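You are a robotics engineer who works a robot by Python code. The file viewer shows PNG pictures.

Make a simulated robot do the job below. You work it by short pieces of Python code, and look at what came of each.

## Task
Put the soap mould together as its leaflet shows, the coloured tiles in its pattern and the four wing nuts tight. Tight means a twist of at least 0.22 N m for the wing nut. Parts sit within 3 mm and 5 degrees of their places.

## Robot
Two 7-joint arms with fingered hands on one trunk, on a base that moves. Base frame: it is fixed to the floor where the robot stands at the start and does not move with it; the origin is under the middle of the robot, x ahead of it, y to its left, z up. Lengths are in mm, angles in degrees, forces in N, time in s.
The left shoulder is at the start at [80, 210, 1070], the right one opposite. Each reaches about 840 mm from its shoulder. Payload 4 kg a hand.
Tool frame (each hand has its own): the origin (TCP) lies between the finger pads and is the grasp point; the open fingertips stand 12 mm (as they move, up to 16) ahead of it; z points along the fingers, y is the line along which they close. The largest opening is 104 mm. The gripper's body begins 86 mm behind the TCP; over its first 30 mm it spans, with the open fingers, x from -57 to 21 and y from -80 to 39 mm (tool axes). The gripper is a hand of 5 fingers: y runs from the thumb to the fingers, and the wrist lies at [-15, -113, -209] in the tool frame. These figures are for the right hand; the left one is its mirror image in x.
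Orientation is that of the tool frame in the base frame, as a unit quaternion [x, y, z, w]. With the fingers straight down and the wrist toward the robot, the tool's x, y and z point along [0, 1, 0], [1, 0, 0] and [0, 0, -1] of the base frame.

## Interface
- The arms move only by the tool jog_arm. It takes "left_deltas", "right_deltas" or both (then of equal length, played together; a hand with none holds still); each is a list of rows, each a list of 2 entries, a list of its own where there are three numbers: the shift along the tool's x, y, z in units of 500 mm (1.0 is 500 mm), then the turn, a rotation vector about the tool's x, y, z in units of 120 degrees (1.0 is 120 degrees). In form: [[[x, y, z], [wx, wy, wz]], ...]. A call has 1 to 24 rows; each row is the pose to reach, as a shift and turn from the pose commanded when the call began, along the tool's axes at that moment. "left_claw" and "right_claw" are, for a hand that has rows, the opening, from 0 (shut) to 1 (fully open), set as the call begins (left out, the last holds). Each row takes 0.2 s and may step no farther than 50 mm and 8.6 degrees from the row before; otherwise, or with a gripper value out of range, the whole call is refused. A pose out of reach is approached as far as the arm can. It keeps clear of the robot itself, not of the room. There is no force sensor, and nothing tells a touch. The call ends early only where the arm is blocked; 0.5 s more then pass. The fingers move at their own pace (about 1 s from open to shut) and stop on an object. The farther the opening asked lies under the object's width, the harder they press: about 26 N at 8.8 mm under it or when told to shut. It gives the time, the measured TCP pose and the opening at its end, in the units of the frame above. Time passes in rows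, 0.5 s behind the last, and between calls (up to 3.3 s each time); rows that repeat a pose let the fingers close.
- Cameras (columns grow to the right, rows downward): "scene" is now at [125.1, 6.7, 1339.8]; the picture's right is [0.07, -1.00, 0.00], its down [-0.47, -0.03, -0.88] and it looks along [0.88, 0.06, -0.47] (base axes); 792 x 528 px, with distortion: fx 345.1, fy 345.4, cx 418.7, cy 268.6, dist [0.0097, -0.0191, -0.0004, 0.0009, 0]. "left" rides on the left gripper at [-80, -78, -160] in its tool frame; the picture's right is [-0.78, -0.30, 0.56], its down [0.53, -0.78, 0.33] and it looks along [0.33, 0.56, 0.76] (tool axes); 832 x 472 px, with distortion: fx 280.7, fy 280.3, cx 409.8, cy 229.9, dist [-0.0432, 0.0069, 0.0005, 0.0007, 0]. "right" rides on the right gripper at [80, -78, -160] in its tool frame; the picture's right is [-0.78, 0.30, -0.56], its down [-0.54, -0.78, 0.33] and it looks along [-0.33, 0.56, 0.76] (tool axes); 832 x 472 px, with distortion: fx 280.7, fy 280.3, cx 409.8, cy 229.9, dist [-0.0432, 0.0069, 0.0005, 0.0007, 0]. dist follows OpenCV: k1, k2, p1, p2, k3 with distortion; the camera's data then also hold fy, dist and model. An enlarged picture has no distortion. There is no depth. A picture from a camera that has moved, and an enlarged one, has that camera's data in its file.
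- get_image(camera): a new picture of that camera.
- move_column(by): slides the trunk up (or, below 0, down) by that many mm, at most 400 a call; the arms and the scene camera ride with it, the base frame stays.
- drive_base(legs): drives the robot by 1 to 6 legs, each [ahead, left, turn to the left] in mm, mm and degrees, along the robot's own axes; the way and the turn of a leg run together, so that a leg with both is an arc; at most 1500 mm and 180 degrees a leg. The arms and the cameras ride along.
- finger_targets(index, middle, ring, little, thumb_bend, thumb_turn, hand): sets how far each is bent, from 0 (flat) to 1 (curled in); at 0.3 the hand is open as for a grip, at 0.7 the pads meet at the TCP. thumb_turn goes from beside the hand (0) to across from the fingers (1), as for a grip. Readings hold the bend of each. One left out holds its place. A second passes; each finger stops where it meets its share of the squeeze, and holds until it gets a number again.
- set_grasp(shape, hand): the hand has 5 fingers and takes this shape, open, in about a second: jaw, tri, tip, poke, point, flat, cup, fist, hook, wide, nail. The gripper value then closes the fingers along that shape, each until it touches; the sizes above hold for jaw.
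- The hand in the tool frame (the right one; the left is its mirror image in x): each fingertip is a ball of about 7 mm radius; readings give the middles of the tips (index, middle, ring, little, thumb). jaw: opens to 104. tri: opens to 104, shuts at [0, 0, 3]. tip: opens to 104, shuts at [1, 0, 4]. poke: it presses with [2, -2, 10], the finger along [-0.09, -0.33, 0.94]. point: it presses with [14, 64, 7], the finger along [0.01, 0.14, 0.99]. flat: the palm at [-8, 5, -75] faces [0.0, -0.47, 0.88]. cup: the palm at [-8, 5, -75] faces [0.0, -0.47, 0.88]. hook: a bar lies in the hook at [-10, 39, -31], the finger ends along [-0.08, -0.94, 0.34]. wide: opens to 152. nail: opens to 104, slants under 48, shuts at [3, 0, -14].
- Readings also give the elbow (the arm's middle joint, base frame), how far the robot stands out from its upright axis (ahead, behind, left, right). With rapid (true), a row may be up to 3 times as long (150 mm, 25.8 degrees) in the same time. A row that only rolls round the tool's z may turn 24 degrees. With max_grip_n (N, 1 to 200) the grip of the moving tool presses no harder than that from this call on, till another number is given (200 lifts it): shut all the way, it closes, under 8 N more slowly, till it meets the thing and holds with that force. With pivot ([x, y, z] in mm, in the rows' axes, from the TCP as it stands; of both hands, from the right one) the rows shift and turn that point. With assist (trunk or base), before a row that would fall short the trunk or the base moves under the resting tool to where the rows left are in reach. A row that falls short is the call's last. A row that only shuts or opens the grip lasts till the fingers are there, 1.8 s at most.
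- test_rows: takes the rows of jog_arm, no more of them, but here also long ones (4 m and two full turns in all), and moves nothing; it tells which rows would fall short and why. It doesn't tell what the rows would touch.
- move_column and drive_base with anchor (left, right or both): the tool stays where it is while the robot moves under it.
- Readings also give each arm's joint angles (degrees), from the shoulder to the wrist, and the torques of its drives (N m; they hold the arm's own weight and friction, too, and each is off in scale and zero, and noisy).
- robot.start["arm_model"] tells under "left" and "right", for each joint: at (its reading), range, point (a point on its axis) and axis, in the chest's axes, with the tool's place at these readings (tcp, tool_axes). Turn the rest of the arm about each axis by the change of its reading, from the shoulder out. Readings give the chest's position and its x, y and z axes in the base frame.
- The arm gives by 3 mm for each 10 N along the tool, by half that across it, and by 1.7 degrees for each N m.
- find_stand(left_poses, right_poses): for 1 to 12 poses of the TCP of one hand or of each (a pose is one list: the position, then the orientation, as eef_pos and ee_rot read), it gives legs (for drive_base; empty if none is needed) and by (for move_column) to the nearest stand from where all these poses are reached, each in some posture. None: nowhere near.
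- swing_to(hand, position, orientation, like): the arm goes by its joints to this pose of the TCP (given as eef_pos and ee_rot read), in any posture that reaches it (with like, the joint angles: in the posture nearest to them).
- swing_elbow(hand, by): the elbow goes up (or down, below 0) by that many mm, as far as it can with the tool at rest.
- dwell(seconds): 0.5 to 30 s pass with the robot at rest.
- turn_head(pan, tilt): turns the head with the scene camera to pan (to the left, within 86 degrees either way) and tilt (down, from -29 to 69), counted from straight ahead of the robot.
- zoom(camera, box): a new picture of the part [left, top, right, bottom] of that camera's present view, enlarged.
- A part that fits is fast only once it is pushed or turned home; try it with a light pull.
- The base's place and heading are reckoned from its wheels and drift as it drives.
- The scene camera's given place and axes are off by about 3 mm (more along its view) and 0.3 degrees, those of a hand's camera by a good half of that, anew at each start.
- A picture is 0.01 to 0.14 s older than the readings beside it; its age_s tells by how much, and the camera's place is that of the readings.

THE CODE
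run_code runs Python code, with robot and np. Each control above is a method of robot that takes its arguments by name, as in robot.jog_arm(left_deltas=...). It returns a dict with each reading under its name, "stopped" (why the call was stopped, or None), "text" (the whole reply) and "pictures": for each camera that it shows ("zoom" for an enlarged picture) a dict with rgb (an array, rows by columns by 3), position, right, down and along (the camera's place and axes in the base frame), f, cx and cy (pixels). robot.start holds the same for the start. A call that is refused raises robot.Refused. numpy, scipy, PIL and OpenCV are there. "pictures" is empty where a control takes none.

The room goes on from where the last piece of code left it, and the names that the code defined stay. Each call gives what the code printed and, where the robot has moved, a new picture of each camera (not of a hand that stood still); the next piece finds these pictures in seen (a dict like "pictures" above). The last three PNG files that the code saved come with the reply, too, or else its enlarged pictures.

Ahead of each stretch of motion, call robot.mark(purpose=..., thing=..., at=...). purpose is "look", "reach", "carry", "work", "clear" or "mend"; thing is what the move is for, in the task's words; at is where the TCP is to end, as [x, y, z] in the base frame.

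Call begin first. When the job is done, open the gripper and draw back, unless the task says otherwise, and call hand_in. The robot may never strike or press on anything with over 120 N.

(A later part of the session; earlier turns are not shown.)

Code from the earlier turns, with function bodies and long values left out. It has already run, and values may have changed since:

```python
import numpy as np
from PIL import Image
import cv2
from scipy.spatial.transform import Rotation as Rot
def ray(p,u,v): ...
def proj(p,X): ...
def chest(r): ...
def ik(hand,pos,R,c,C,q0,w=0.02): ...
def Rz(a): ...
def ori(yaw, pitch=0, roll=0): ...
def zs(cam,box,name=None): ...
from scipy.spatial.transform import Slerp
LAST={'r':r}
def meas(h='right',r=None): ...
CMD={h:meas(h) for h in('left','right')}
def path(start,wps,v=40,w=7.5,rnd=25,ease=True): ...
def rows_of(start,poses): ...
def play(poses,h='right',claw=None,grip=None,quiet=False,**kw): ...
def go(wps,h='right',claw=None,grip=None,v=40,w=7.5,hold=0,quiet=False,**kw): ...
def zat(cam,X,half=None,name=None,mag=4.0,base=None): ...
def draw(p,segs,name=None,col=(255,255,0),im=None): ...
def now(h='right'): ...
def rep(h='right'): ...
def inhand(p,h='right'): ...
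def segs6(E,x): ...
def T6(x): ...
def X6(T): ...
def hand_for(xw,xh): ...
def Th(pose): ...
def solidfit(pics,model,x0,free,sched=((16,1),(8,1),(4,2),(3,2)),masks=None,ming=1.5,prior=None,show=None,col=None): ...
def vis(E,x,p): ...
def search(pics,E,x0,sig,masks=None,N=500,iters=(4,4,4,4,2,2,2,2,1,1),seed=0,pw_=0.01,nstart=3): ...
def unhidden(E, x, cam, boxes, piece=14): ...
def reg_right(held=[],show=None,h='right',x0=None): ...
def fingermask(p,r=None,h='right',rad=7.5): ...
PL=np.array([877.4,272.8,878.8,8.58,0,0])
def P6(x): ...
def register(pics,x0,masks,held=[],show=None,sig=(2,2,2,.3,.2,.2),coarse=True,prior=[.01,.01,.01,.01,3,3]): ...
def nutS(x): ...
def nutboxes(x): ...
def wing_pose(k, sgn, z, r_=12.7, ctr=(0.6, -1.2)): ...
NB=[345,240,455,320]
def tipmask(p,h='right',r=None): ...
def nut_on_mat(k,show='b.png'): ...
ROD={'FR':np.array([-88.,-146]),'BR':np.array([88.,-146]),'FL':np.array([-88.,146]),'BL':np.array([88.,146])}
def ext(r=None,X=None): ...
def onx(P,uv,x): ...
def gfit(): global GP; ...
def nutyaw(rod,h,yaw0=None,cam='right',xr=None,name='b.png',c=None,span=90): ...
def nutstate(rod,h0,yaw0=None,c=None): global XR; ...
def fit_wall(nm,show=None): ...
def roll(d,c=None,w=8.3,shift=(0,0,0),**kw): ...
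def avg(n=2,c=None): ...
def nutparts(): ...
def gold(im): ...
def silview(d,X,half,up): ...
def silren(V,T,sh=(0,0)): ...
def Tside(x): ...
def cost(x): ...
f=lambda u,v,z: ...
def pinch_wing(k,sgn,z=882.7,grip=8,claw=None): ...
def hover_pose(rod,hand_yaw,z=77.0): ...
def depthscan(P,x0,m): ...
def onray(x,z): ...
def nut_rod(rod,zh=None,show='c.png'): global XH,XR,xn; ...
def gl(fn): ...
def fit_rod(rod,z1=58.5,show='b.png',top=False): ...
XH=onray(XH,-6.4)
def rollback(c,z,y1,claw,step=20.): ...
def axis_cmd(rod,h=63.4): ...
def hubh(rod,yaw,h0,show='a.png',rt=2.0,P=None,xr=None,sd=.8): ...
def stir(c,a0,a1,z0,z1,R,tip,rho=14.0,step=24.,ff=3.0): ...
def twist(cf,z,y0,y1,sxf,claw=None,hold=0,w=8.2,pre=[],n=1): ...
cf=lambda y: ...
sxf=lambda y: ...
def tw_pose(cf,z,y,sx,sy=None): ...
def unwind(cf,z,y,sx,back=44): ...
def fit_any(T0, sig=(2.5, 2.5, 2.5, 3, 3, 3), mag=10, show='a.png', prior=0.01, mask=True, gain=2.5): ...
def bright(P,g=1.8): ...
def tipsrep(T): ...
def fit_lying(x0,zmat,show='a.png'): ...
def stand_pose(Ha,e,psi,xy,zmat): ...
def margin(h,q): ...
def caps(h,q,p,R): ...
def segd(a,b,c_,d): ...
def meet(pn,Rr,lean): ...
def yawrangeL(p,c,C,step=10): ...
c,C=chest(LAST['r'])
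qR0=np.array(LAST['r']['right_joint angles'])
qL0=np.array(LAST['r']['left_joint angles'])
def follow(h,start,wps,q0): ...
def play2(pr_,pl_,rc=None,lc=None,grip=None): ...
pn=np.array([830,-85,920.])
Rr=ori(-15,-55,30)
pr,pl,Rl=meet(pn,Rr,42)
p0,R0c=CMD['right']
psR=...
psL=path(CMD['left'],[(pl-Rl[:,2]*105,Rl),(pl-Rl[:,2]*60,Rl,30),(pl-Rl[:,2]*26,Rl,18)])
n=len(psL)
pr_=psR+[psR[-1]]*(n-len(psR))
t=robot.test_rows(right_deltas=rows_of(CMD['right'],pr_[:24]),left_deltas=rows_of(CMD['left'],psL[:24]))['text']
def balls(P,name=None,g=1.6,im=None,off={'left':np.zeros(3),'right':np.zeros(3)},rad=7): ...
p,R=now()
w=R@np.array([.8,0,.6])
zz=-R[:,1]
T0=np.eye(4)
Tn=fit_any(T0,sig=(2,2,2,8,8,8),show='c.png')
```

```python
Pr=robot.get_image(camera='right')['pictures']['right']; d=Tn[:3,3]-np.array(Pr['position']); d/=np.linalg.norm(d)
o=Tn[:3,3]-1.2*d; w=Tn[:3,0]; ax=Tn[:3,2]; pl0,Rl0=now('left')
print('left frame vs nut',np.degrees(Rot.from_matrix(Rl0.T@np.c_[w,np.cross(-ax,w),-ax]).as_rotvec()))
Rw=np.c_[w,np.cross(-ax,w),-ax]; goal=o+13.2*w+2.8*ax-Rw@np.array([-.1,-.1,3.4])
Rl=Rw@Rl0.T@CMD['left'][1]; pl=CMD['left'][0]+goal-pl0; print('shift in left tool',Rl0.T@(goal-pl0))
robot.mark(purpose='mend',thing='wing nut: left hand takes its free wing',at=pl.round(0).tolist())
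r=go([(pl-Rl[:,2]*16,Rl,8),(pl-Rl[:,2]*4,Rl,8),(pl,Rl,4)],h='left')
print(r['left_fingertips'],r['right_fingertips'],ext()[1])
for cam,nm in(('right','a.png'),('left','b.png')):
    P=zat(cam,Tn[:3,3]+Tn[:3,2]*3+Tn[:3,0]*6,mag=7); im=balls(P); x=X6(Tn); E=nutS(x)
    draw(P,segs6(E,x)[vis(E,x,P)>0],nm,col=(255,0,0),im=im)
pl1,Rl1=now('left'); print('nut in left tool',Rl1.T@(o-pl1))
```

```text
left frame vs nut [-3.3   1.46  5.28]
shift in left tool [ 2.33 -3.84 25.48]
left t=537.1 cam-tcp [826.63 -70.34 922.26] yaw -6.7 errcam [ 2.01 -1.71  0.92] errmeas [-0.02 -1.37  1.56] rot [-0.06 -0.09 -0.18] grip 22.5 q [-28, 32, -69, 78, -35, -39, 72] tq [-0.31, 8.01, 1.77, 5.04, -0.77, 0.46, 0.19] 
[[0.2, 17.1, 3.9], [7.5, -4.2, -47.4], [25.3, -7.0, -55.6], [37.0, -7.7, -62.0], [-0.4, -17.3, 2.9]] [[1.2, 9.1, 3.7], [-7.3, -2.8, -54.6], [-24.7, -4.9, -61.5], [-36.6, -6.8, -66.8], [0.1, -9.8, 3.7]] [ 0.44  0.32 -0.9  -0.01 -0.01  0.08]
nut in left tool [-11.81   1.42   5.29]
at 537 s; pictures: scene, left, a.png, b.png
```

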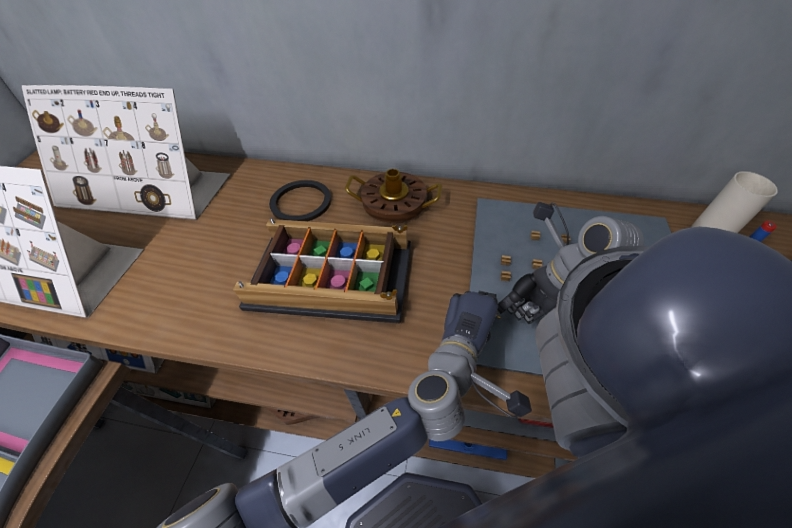

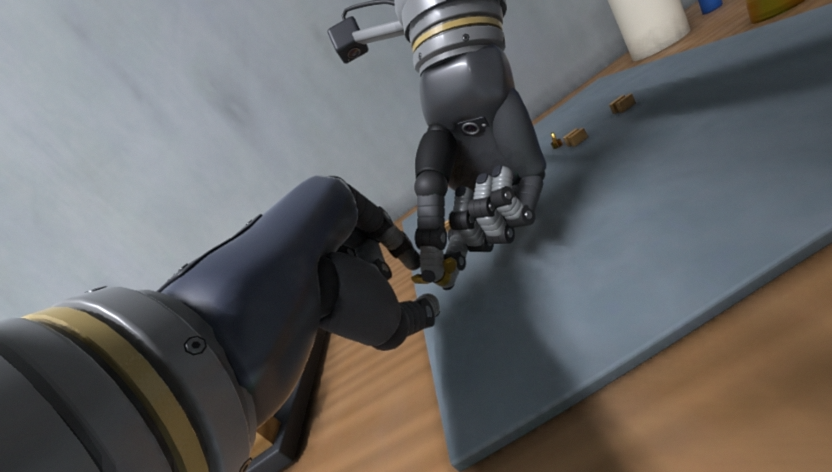

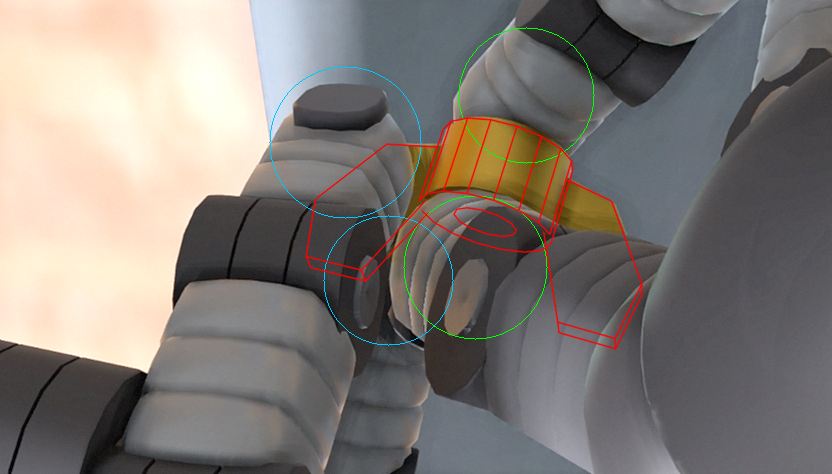

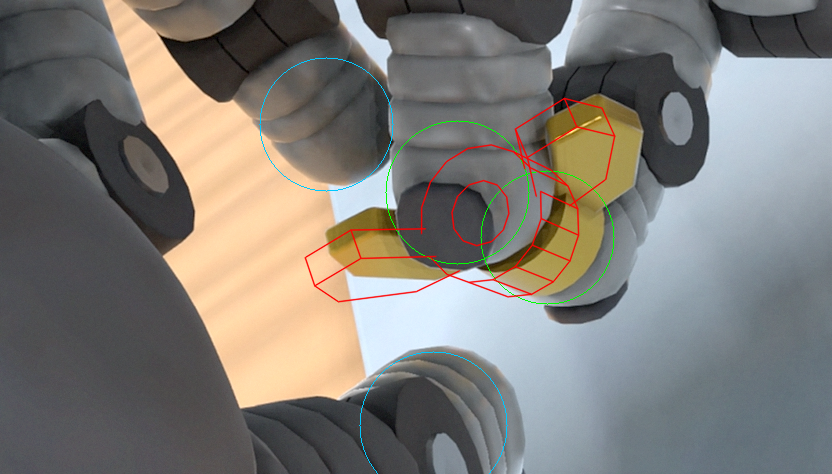

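```python
r=play([CMD['left']],h='left',claw=0,grip=8)
print(r['left_fingertips'],r['left_grip_width'],r['right_fingertips'],r['right_grip_width'],ext()[1])
for cam,nm in(('right','a.png'),('left','b.png')):
    P=zat(cam,Tn[:3,3]+Tn[:3,2]*3+Tn[:3,0]*6,mag=7); im=balls(P,nm)
```

```text
left t=538.8 cam-tcp [826.6  -70.16 922.15] yaw -6.6 errcam [ 1.98 -1.53  0.81] errmeas [-0.02 -1.27  1.46] rot [-0.06 -0.09 -0.16] grip 1.0 q [-28, 32, -69, 78, -35, -39, 72] tq [-0.21, 7.75, 1.03, 5.42, -0.64, 0.49, 0.12] 
[[-1.0, 7.7, 3.8], [7.7, -3.8, -50.7], [25.1, -7.3, -59.4], [35.4, -7.9, -64.7], [-0.9, -6.7, 3.1]] 1.0 [[1.2, 9.1, 3.7], [-7.3, -2.8, -54.6], [-24.7, -4.9, -61.5], [-36.6, -6.8, -66.8], [0.1, -9.8, 3.7]] 3.6 [ 0.37  1.02 -1.4  -0.   -0.    0.08]
at 539 s; pictures: scene, left, a.png, b.png
```

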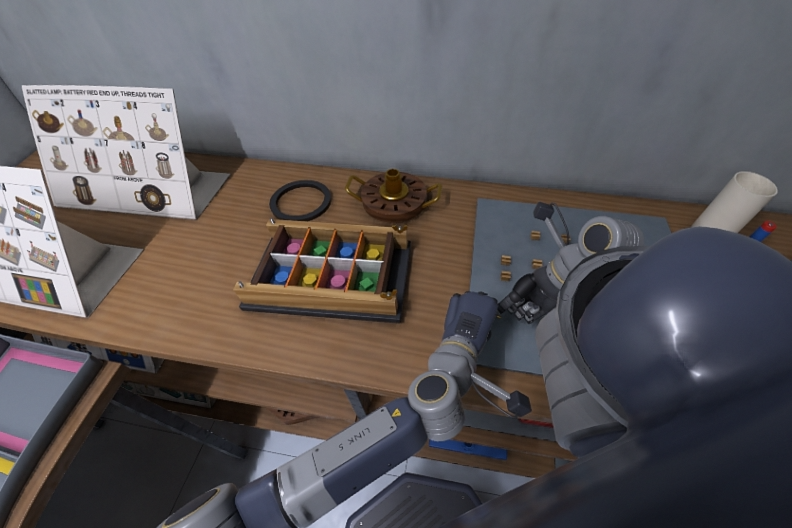

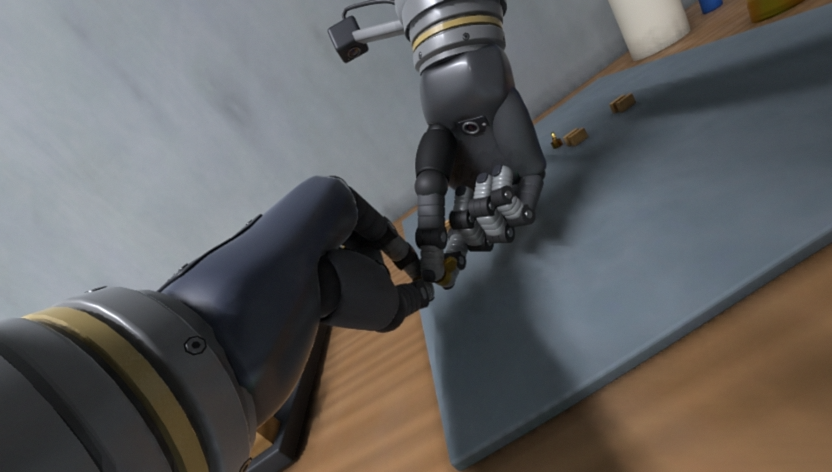

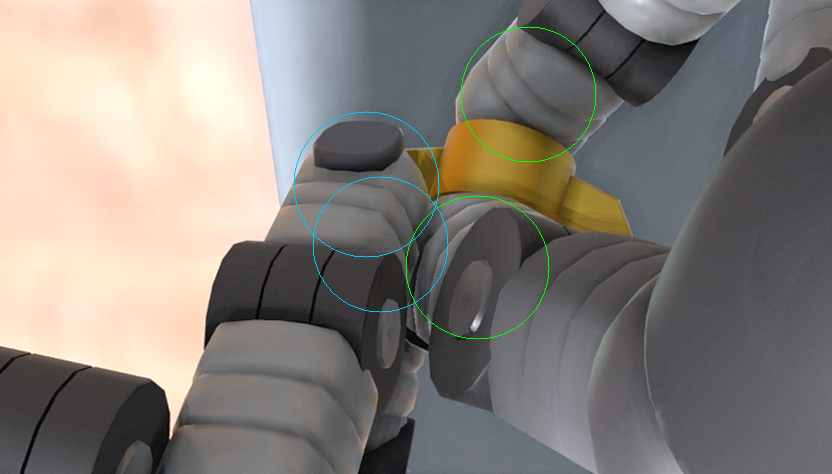

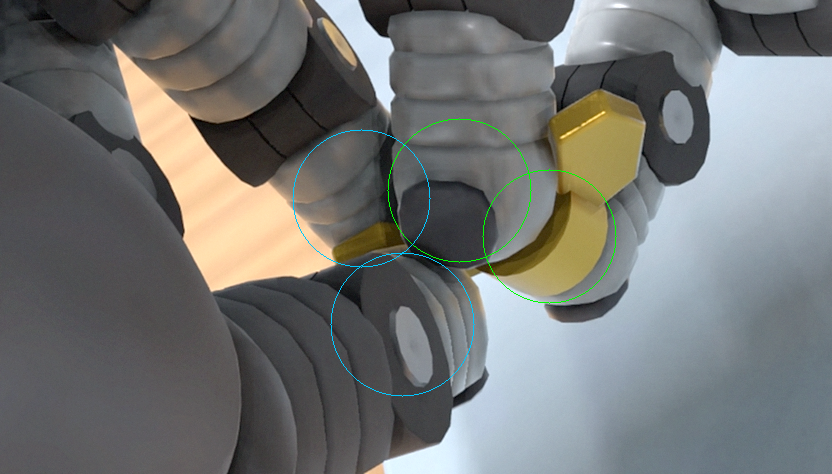

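```python
p0,R0c=CMD['right']; nrm=np.cross(Tn[:3,2],Tn[:3,0]); nrm*=np.sign(nrm@R0c[:,2]); dv=-0.5*Tn[:3,0]-0.87*nrm; print(R0c.T@dv)
robot.mark(purpose='clear',thing='wing nut (right hand lets go)',at=(p0+32*dv).round(0).tolist())
r=play([(p0,R0c),(p0,R0c),(p0+3*dv,R0c),(p0+9*dv,R0c),(p0+19*dv,R0c),(p0+32*dv,R0c)],claw=0.22)
print(r['left_fingertips'],r['left_grip_width'],r['right_fingertips'],r['right_grip_width'])
for cam,nm in(('right','a.png'),('left','b.png')):
    P=zat(cam,Tn[:3,3]+Tn[:3,2]*1+Tn[:3,0]*2,mag=7); im=balls(P,nm)
```

```text
[ 0.12 -0.04 -1.  ]
right t=541.2 cam-tcp [ 853.74 -105.06  935.19] yaw -15.1 errcam [-0.7   2.11  1.09] errmeas [-2.44  1.37  0.51] rot [-0.09 -0.09  0.03] grip 23.9 q [-56, -52, 92, 103, 79, -94, 65] tq [-0.07, -7.17, 3.58, 3.86, 0.41, 0.09, 0.0] 
[[-2.0, 7.8, 4.0], [8.6, -2.9, -54.0], [24.8, -5.3, -62.1], [35.9, -6.5, -66.4], [-0.9, -6.7, 3.1]] 0.8 [[1.1, 18.4, 4.6], [-8.7, -3.8, -46.6], [-24.6, -6.7, -56.3], [-36.0, -8.4, -62.0], [0.5, -20.2, 2.9]] 23.9
at 541 s; pictures: scene, right, a.png, b.png
```

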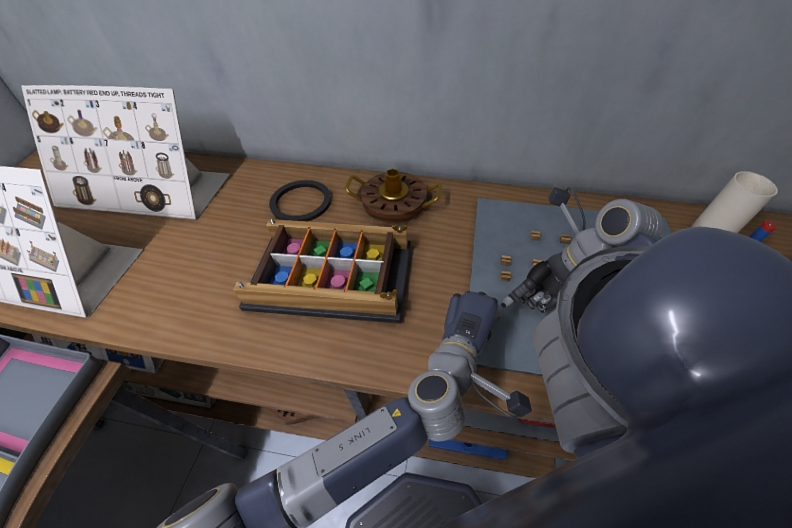

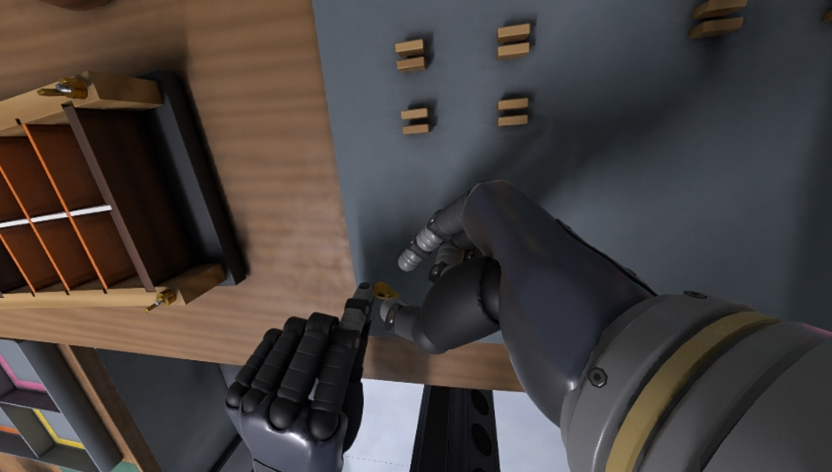

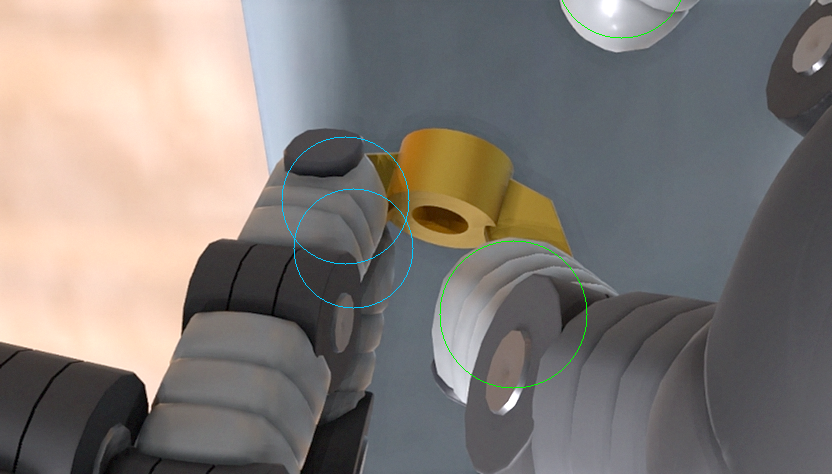

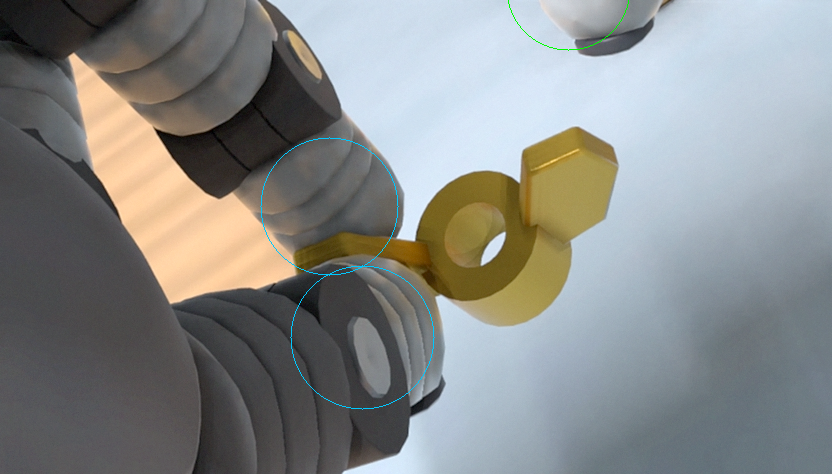

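```python
NBH={'right':NB,'left':[377,240,487,320]}
def nut_inhand(x0,sig=(1.5,1.5,1,6,6,6),show='a.png',zprior=1.0,h='right'):
    P=zs(h,NBH[h]); q=inhand(P,h); m=tipmask(P,h); x0=np.array(x0,float)
    def model(x):
        return unhidden(nutS(x[:6]),x[:6],q['position'],nutboxes(x),piece=3.0)
    x1,sc=search([q],model(x0),x0,sig,[m])
    E=model(x1); x1,e,n=solidfit([q],lambda x:E,x1,range(6),sched=((6,2),(4,2),(3,2)),masks=[m],prior=[.05,.05,zprior,.05,.05,.05])
    im=(np.clip(P['rgb']/255.*1.8,0,1)*255).astype(np.uint8)
    if show: draw(q,segs6(E,x1)[vis(E,x1,q)>0],show,col=(255,0,0),im=im)
    print('nut in hand',x1,sc,e,n); return x1
XL=nut_inhand([1,-14.5,-6,90,0,0],sig=(2,2,1,6,8,8),h='left',show='b.png')
XL=nut_inhand(XL,h='left',show='b.png',zprior=.3)
TL=Th(now('left'))@T6(XL)
Tn2=fit_any(TL,sig=(2,2,2,5,5,5),show='a.png',gain=1.8)
print(X6(np.linalg.inv(Th(now('left')))@Tn2))
print(XH)
```

```text
nut in hand [ -1.38 -14.07  -7.54  84.2    7.35  -2.88] 0.26 0.4 73
nut in hand [ -1.25 -13.98  -7.84  84.25   7.31  -2.89] 0.27 0.37 73
fit [ 3.02 -0.24  0.56 -2.71 -0.16 -1.08] 0.18 0.4 108 origin [828.77 -82.29 916.62] axis heading,elev [175.9  58.6] span elev 5.5
[ -0.64 -11.04  -7.16  81.42   7.29  -3.62]
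[ -2.62  12.8   -6.4  100.78   6.16   0.1 ]
at 541 s; pictures: b.png, a.png
```

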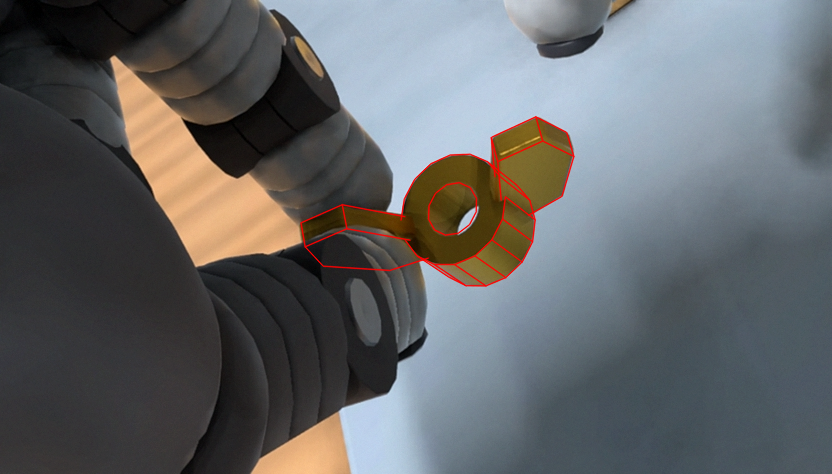

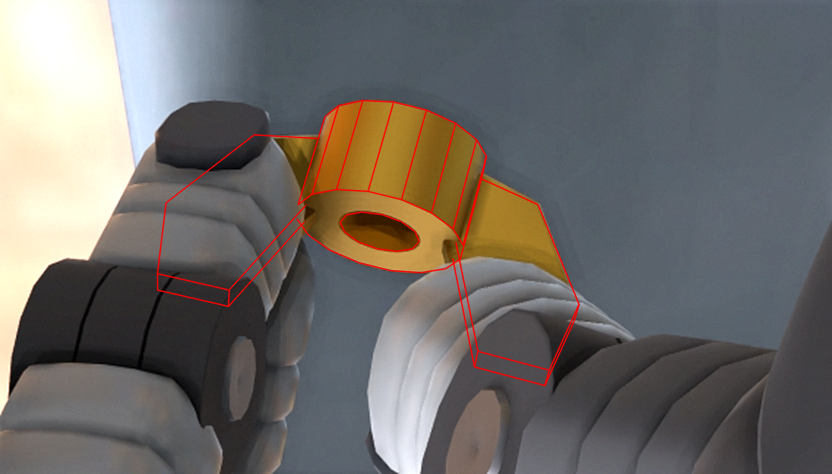

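```python
XL=onray_=np.array(XL); XL[3:]=[83.2,7.3,-3.2]
def hover_pose(rod,hand_yaw,z=77.0,h='right'):
    X=XH if h=='right' else XL
    xw=P6([*ROD[rod],z,hand_yaw+X[3]-PL[3],0,0]); return hand_for(xw,X)
DV=np.array([-15,229,0.])
pF,RF=hover_pose('FL',100,h='left'); preL=pF+[0,0,45]-DV; print(pF,preL)
pw,Rw_,yw=wing_pose(2,-1,906); print(pw,yw)
p0,R0c=CMD['right']; l0,L0=CMD['left']
psR=path(CMD['right'],[(p0+[25,-22,18],Slerp([0,1],Rot.from_matrix([R0c,Rw_]))(.03).as_matrix(),25),(pw+[-20,15,35],Rw_),(pw,Rw_,15)])
psL=path(CMD['left'],[(l0+[-8,14,14],L0,15),(np.r_[preL[0],preL[1]-130,1000],Slerp([0,1],Rot.from_matrix([L0,RF]))(.5).as_matrix()),(preL,RF)])
n=max(len(psR),len(psL)); print(len(psR),len(psL)); pad=lambda ps:ps+[ps[-1]]*(n-len(ps))
t=robot.test_rows(right_deltas=rows_of(CMD['right'],pad(psR)[:24]),left_deltas=rows_of(CMD['left'],pad(psL)[:24]))['text']; print(t)
```

```text
[754.26 401.93 962.73] [ 769.26  172.93 1007.73]
[1060.88 -285.04  906.  ] 62.43813800807851
20 18
every row is in reach
left fingertips at the last pose, as now bent (base frame): [[769.0, 180.0, 1006.0], [759.0, 160.0, 1062.0], [742.0, 153.0, 1068.0], [731.0, 150.0, 1072.0], [770.0, 165.0, 1005.0]]
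right fingertips at the last pose, as now bent (base frame): [[1066.0, -266.0, 902.0], [1065.0, -291.0, 953.0], [1078.0, -301.0, 962.0], [1087.0, -307.0, 968.0], [1050.0, -301.0, 903.0]]
at 541 s; pictures: scene
```

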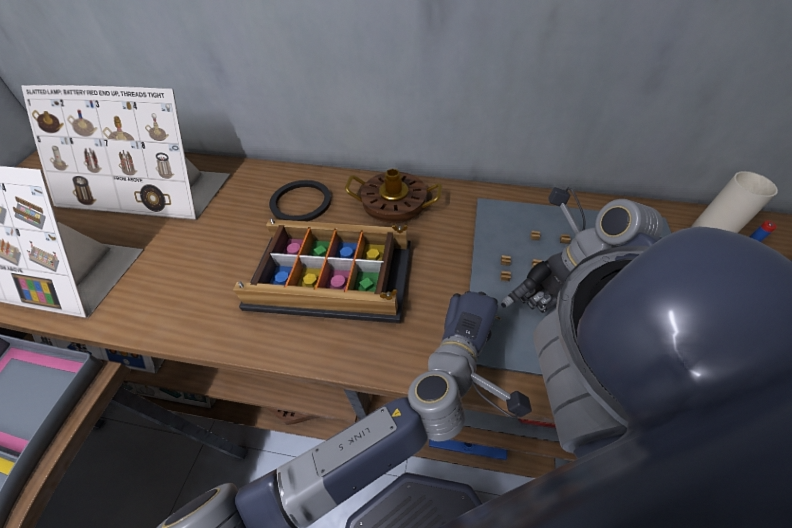

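```python
robot.mark(purpose='reach',thing='last wing nut (right hand), while the left carries its wing nut toward the front left rod',at=pw.round(0).tolist())
r=play2(psR,psL,rc=0.135); print(r['left_fingertips'],r['left_grip_width'])
XL2=nut_inhand(XL,h='left',show='a.png',zprior=1)
nut_on_mat(2)
```

```text
right t=545.7 cam-tcp [1059.3  -283.49  906.52] yaw 62.3 errcam [-1.58  1.55  0.52] errmeas [-1.28 -0.06  0.7 ] rot [ 0.06  0.17 -0.1 ] grip 14.3 q [-76, -59, 118, 55, 85, -80, -73] tq [0.33, -13.06, 3.78, 4.45, 0.49, 0.2, 0.08] 
left t=545.7 cam-tcp [ 770.03  171.13 1007.42] yaw 100.0 errcam [ 0.77 -1.79 -0.31] errmeas [ 0.44 -2.63  0.57] rot [ 0.06 -0.16 -0.07] grip 0.1 q [-65, 54, 9, 60, -56, -115, 88] tq [0.29, 12.63, -2.9, 3.99, -0.78, 0.07, 0.13] 
[[-0.9, 7.8, 4.3], [8.6, -3.2, -55.0], [25.1, -4.9, -63.2], [35.4, -7.4, -67.6], [-1.0, -6.4, 2.6]] 0.1
nut in hand [  0.27 -13.99  -8.85  88.56   1.11  -5.54] 0.31 0.37 75
nut 2 [1048.83 -279.48  874.7   -27.26    0.     -0.  ] 0.33 0.56 147
at 546 s; pictures: scene, right, left, a.png, b.png
```

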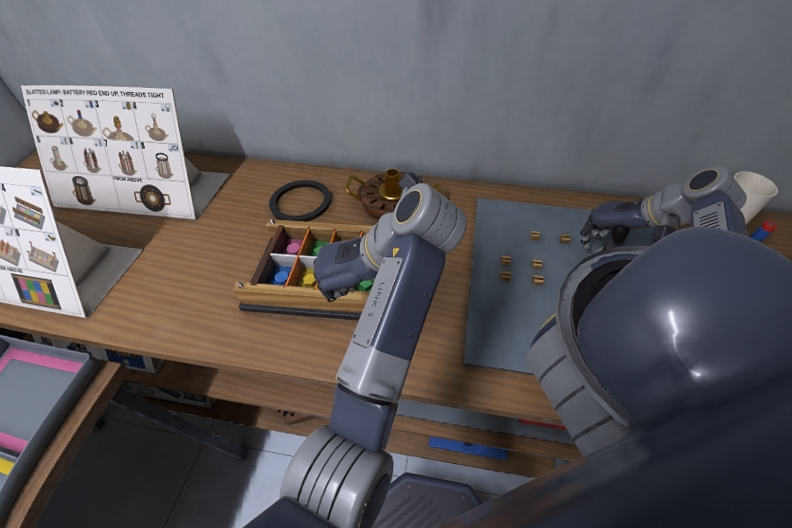

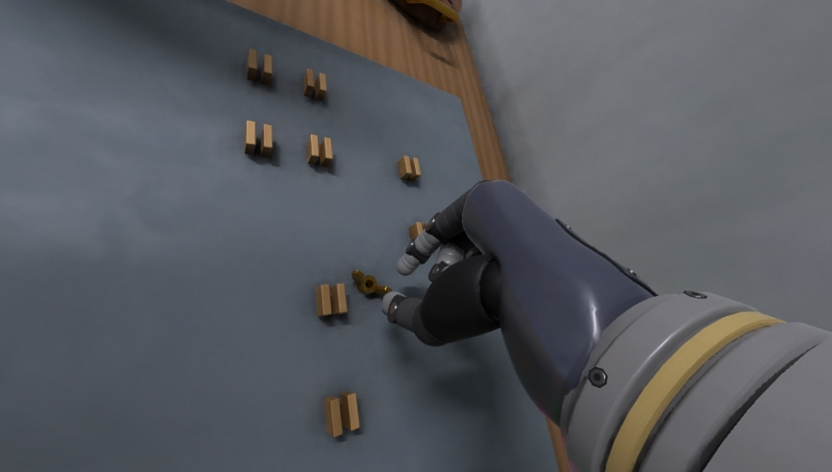

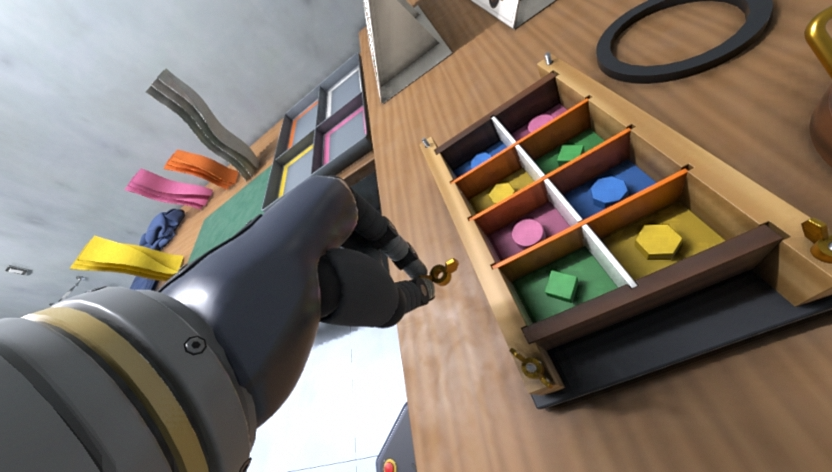

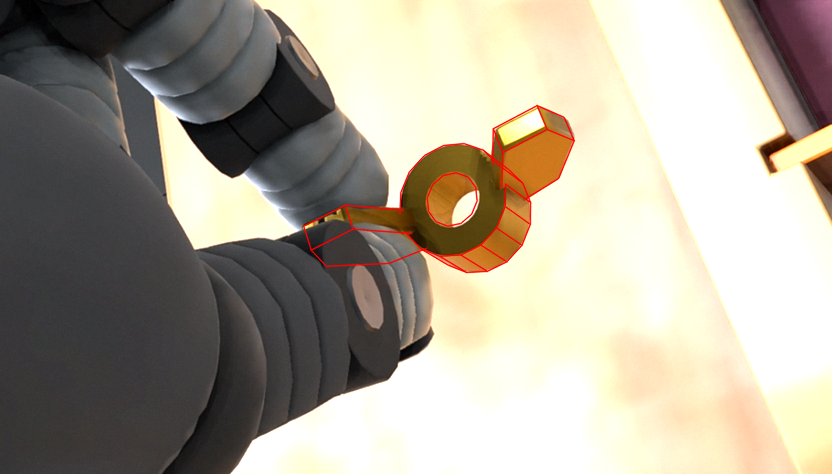

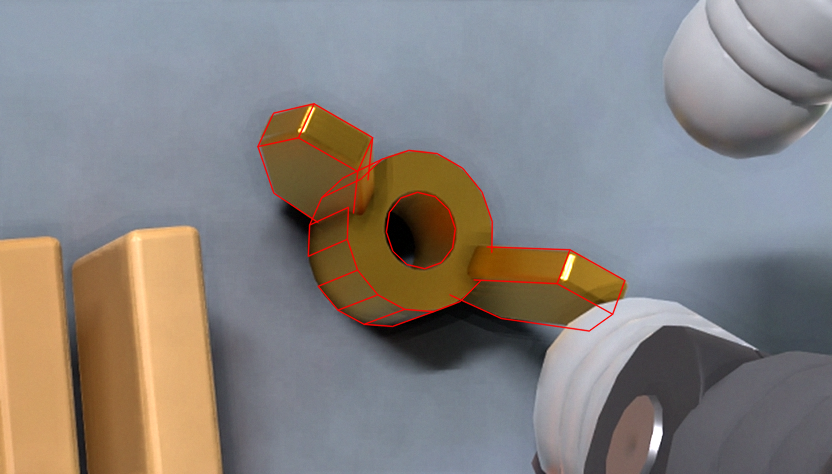

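```python
XL=XL2
robot.mark(purpose='reach',thing='last wing nut',at=[1061,-285,883])
XH=pinch_wing(2,-1,claw=None)
```

```text
nut 2 [1048.84 -279.5   874.7   -27.28   -0.     -0.  ] 0.33 0.55 148
right t=547.2 cam-tcp [1061.61 -284.03  883.6 ] yaw 63.0 errcam [-0.73  2.04  1.42] errmeas [-1.74  3.88  0.72] rot [0.06 0.18 0.24] grip 14.3 q [-77, -58, 117, 52, 85, -78, -76] tq [-0.17, -14.01, 3.66, 4.21, 0.58, 0.14, 0.09] 
before closing [ -1.77  13.41  -8.94 -90.24   0.03  -0.19] [ 0.07  0.31 -0.88 -0.01 -0.01 -0.07]
right t=548.3 cam-tcp [1061.66 -284.17  883.92] yaw 62.9 errcam [-0.68  1.91  1.75] errmeas [-1.64  3.78  0.92] rot [0.05 0.17 0.23] grip 0.0 q [-77, -58, 117, 52, 85, -78, -76] tq [-0.1, -13.57, 3.8, 4.14, 0.59, 0.1, 0.03] 
[[0.2, 7.6, 3.7], [-9.9, -4.0, -50.4], [-24.3, -6.9, -58.3], [-35.3, -8.5, -64.7], [0.1, -6.3, 2.5]] 0.0 [ 0.06  0.28 -1.16  0.01 -0.02 -0.01]
nut in hand [-1.2  12.08 -6.44 96.25  6.3  -0.23] 0.25 0.33 73
at 548 s; pictures: scene, right, b.png, a.png
```

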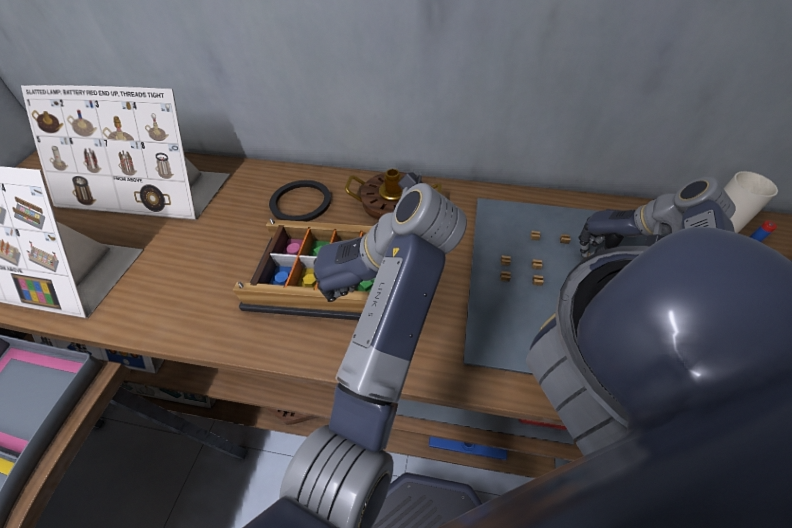

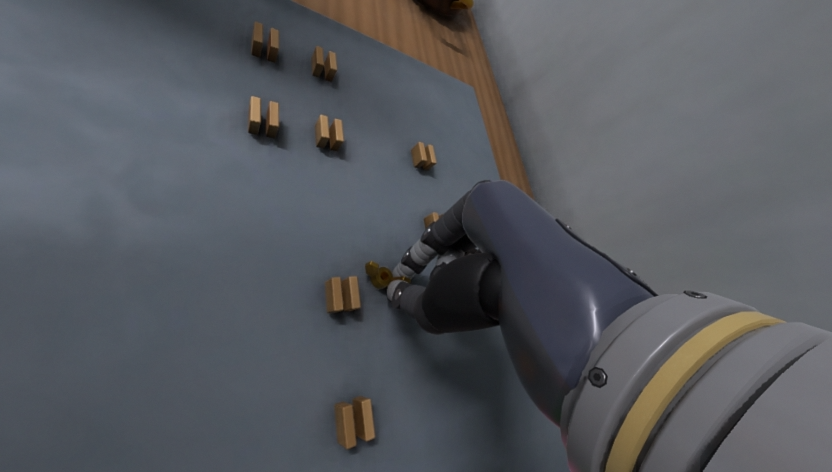

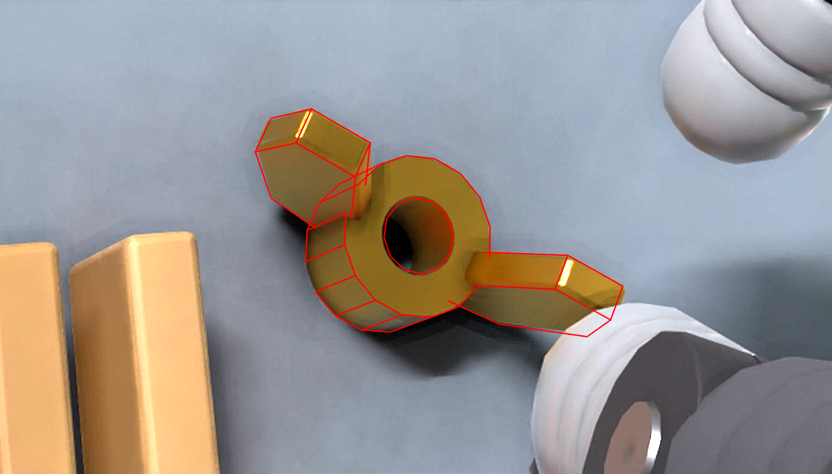

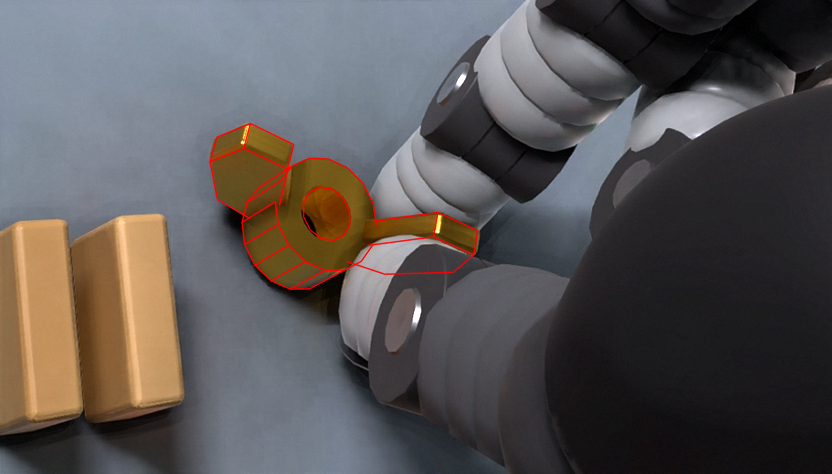

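```python
p0,R0c=CMD['right']; wait=np.array([965,-130,1010.])
robot.mark(purpose='carry',thing='last wing nut, toward the back left rod',at=(wait+DV).round(0).tolist())
r=go([(p0+[0,0,16],R0c,8),(p0+[-8,10,55],R0c,25),(wait,ori(85))]); print(r['right_fingertips'])
XH=nut_inhand(XH,show='a.png')
cs,sn=np.cos(np.radians(49.3)),np.sin(np.radians(49.3)); leg=[float(DV[0]*cs+DV[1]*sn),float(-DV[0]*sn+DV[1]*cs),0.]
print(leg,r['stands out'],r['left_elbow'],r['right_elbow'])
```

```text
right t=550.8 cam-tcp [ 962.98 -127.16 1010.17] yaw 85.0 errcam [-2.02  2.84  0.17] errmeas [-2.8  2.1  0. ] rot [ 0.11  0.04 -0.  ] grip 0.0 q [-76, -58, 117, 92, 88, -94, -55] tq [0.24, -10.5, 3.95, 3.33, 0.41, 0.33, -0.02] 
[[0.2, 7.6, 3.7], [-8.9, -1.6, -58.2], [-25.4, -5.3, -65.5], [-37.4, -5.6, -71.1], [0.1, -6.3, 2.5]]
nut in hand [-1.51 12.03 -6.18 96.3   7.05  0.23] 0.27 0.37 71
[163.8312869318065, 160.7025495201246, 0.0] [466.0, 270.0, 296.0, 618.0] [494.1, 65.0, 1062.6] [718.9, -358.7, 1091.9]
at 551 s; pictures: scene, right, a.png
```

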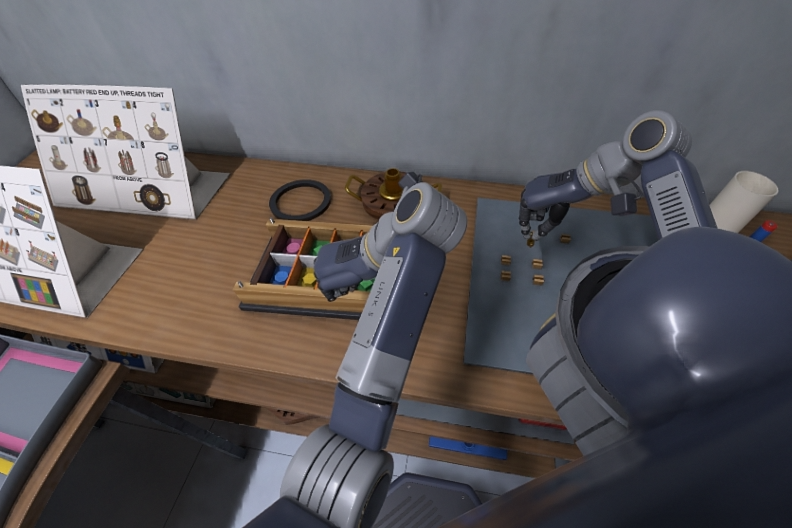

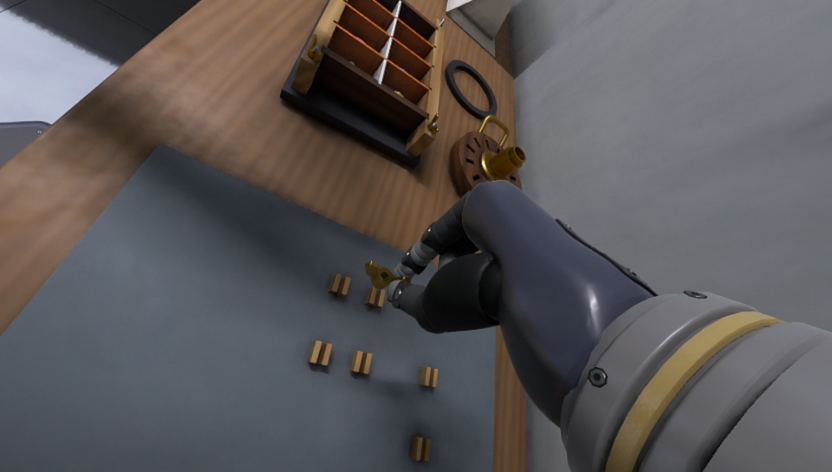

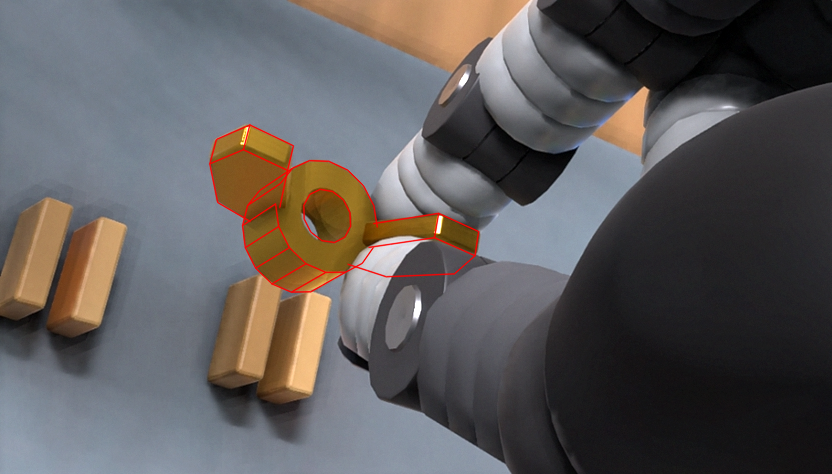

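```python
b=robot.get_image(camera='scene')['pictures']['scene']
def on_z(p,u,v,z):
    o,d=ray(p,u,v); return o+d*(z-o[2])/d[2]
for uv in((243,457),(378,448),(410,473),(480,497)): 
    X=on_z(b,*uv,0); print(uv,X.round(), 'to new stand',np.hypot(X[0]-362,X[1]-160).round())
print(on_z(b,122,365,760))
XRl,e=reg_right([],h='left'); print(XRl,e); XRr,e=reg_right([]); print(XRr,e)
```

```text
(243, 457) [539. 688.   0.] to new stand 557.0
(378, 448) [698. 195.   0.] to new stand 338.0
(410, 473) [647.  52.   0.] to new stand 305.0
(480, 497) [ 636. -212.    0.] to new stand 462.0
[599.44 681.6  760.  ]
[880.14 272.48 880.49   8.76  -0.05  -0.11] (0.29, 0.37, 1317)
[878.27 273.95 878.41   8.65   0.32   0.18] (0.1, 0.22, 123)
at 551 s; pictures: 2649_zoom.png, 2650_zoom.png, 2651_zoom.png
```

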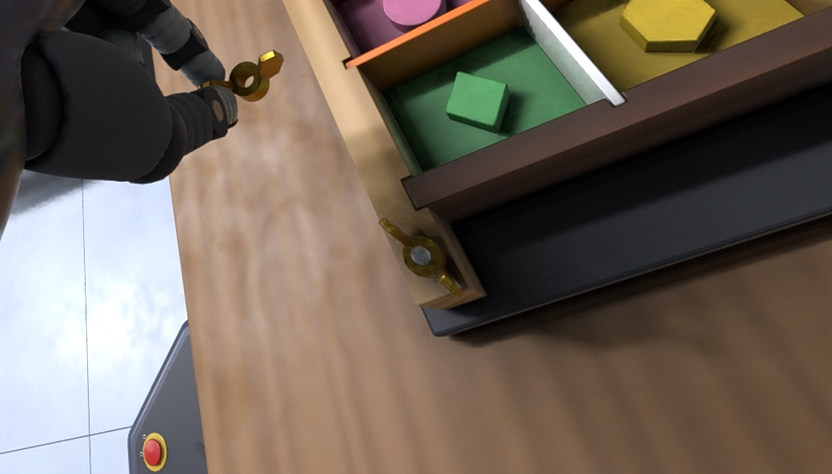

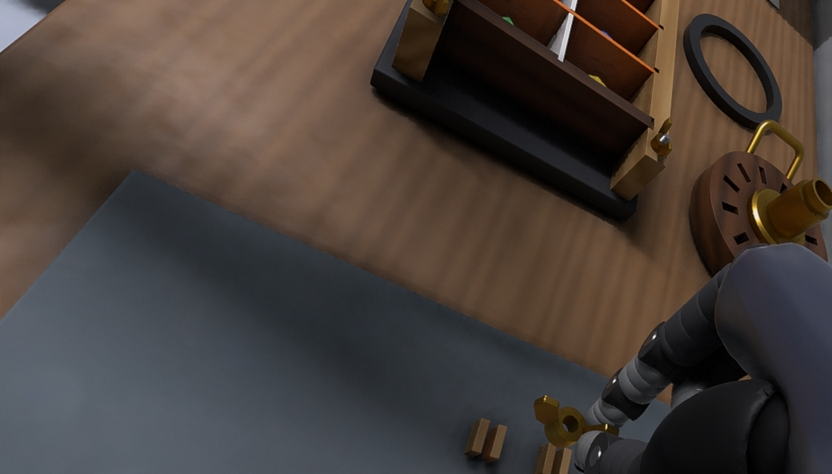

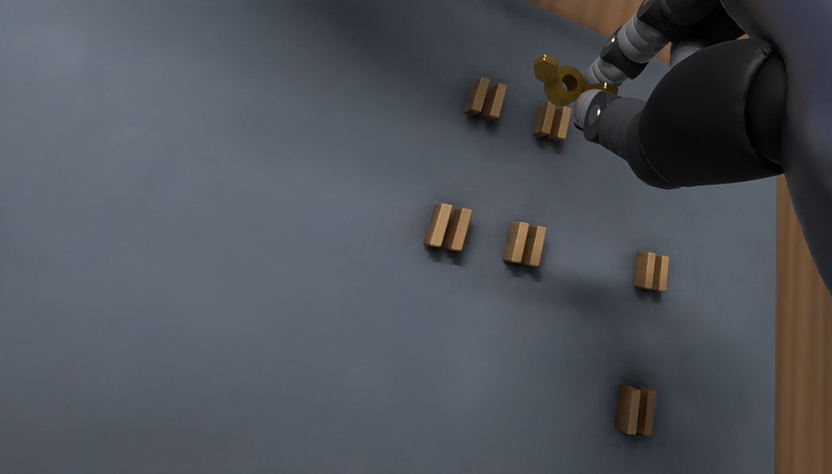

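```python
def drive(legs):
    b={h:meas(h) for h in CMD}; bn={h:now(h) for h in CMD}; s0=LAST['r']['robot x, y, heading']
    r=robot.drive_base(legs=legs); LAST['r']=r; s1=r['robot x, y, heading']; Rr_=Rz(s1[2]-s0[2])
    for h in CMD:
        CMD[h]=(np.r_[s1[:2],0]+Rr_@(CMD[h][0]-np.r_[s0[:2],0]),Rr_@CMD[h][1])
    print(s0,s1,r['stopped']); rep('left'); rep('right'); return r
robot.mark(purpose='carry',thing='wing nuts, to the front left and back left rods',at=(preL+DV).round(0).tolist())
r=drive([leg]); print(r['left_fingertips'],r['right_fingertips'],r['chest position'])
```

```text
[377.3, -69.2, 49.3] [364.3, 167.8, 49.0] None
left t=553.1 cam-tcp [ 755.23  401.78 1008.35] yaw 99.8 errcam [-2.29 -6.09  0.61] errmeas [-5.42 -6.07  0.77] rot [ 0.1  -0.19  0.08] grip 0.1 q [-65, 55, 8, 60, -56, -115, 88] tq [-0.27, 12.53, -2.74, 3.77, -0.89, -0.01, 0.16] 
right t=553.1 cam-tcp [ 949.41  103.   1010.01] yaw 84.9 errcam [-2.26 -0.93  0.01] errmeas [-3.47 -2.12 -1.5 ] rot [-0.01 -0.01  0.22] grip 0.0 q [-76, -58, 117, 92, 88, -94, -55] tq [0.32, -10.16, 4.6, 2.71, 0.59, 0.32, -0.02] 
[[-1.8, 8.3, 4.1], [8.6, -3.2, -55.0], [25.1, -4.9, -63.2], [35.4, -7.4, -67.6], [-0.5, -6.1, 2.6]] [[0.2, 7.6, 3.7], [-9.2, -2.4, -58.1], [-24.7, -4.2, -65.1], [-37.4, -5.6, -71.1], [0.5, -5.8, 2.7]] [366.5, 163.5, 1254.4]
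at 553 s; pictures: scene, right, left
```

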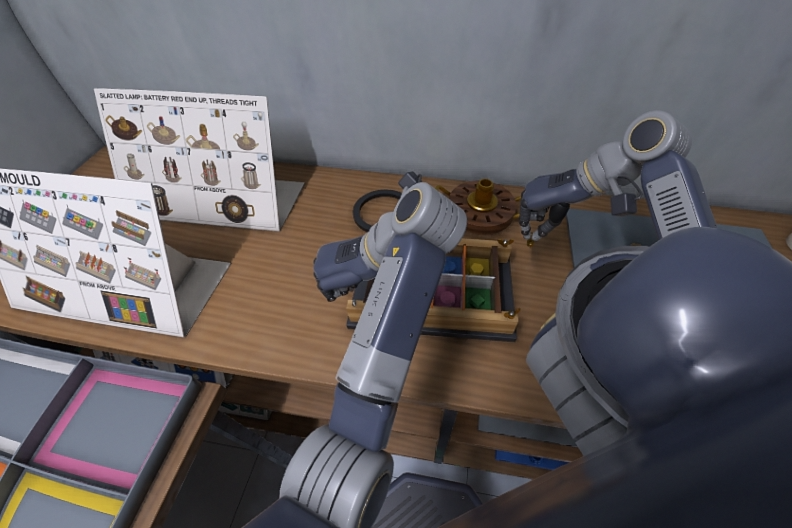

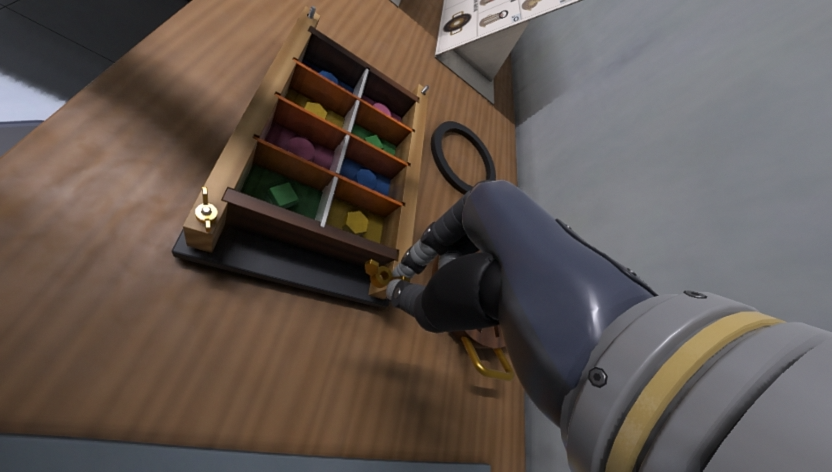

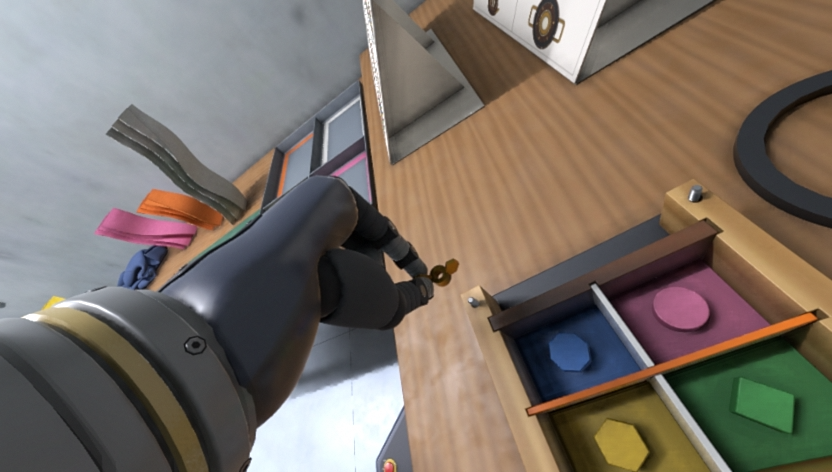

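```python
CMD['left']=(CMD['left'][0]+[-2.8,-4.6,0.6],CMD['left'][1]); CMD['right']=(CMD['right'][0]+[-0.3,-3.5,0],CMD['right'][1])
ps=[zs('right',b_) for b_ in [[100,0,520,240],[100,150,520,390]]]
XRr,e=register(ps,PL,[fingermask(p,h='right',rad=9) for p in ps],[],'a.png',coarse=True); print(XRr,e)
XRl,e=reg_right([],h='left',show='b.png',x0=XRr); print(XRl,e)
```

```text
[878.88 273.27 878.69   8.66  -0.01   0.09] (0.37, 0.36, 1098)
[879.75 272.17 881.07   8.47  -0.98  -0.39] (0.04, 0.41, 858)
at 553 s; pictures: a.png, b.png
```

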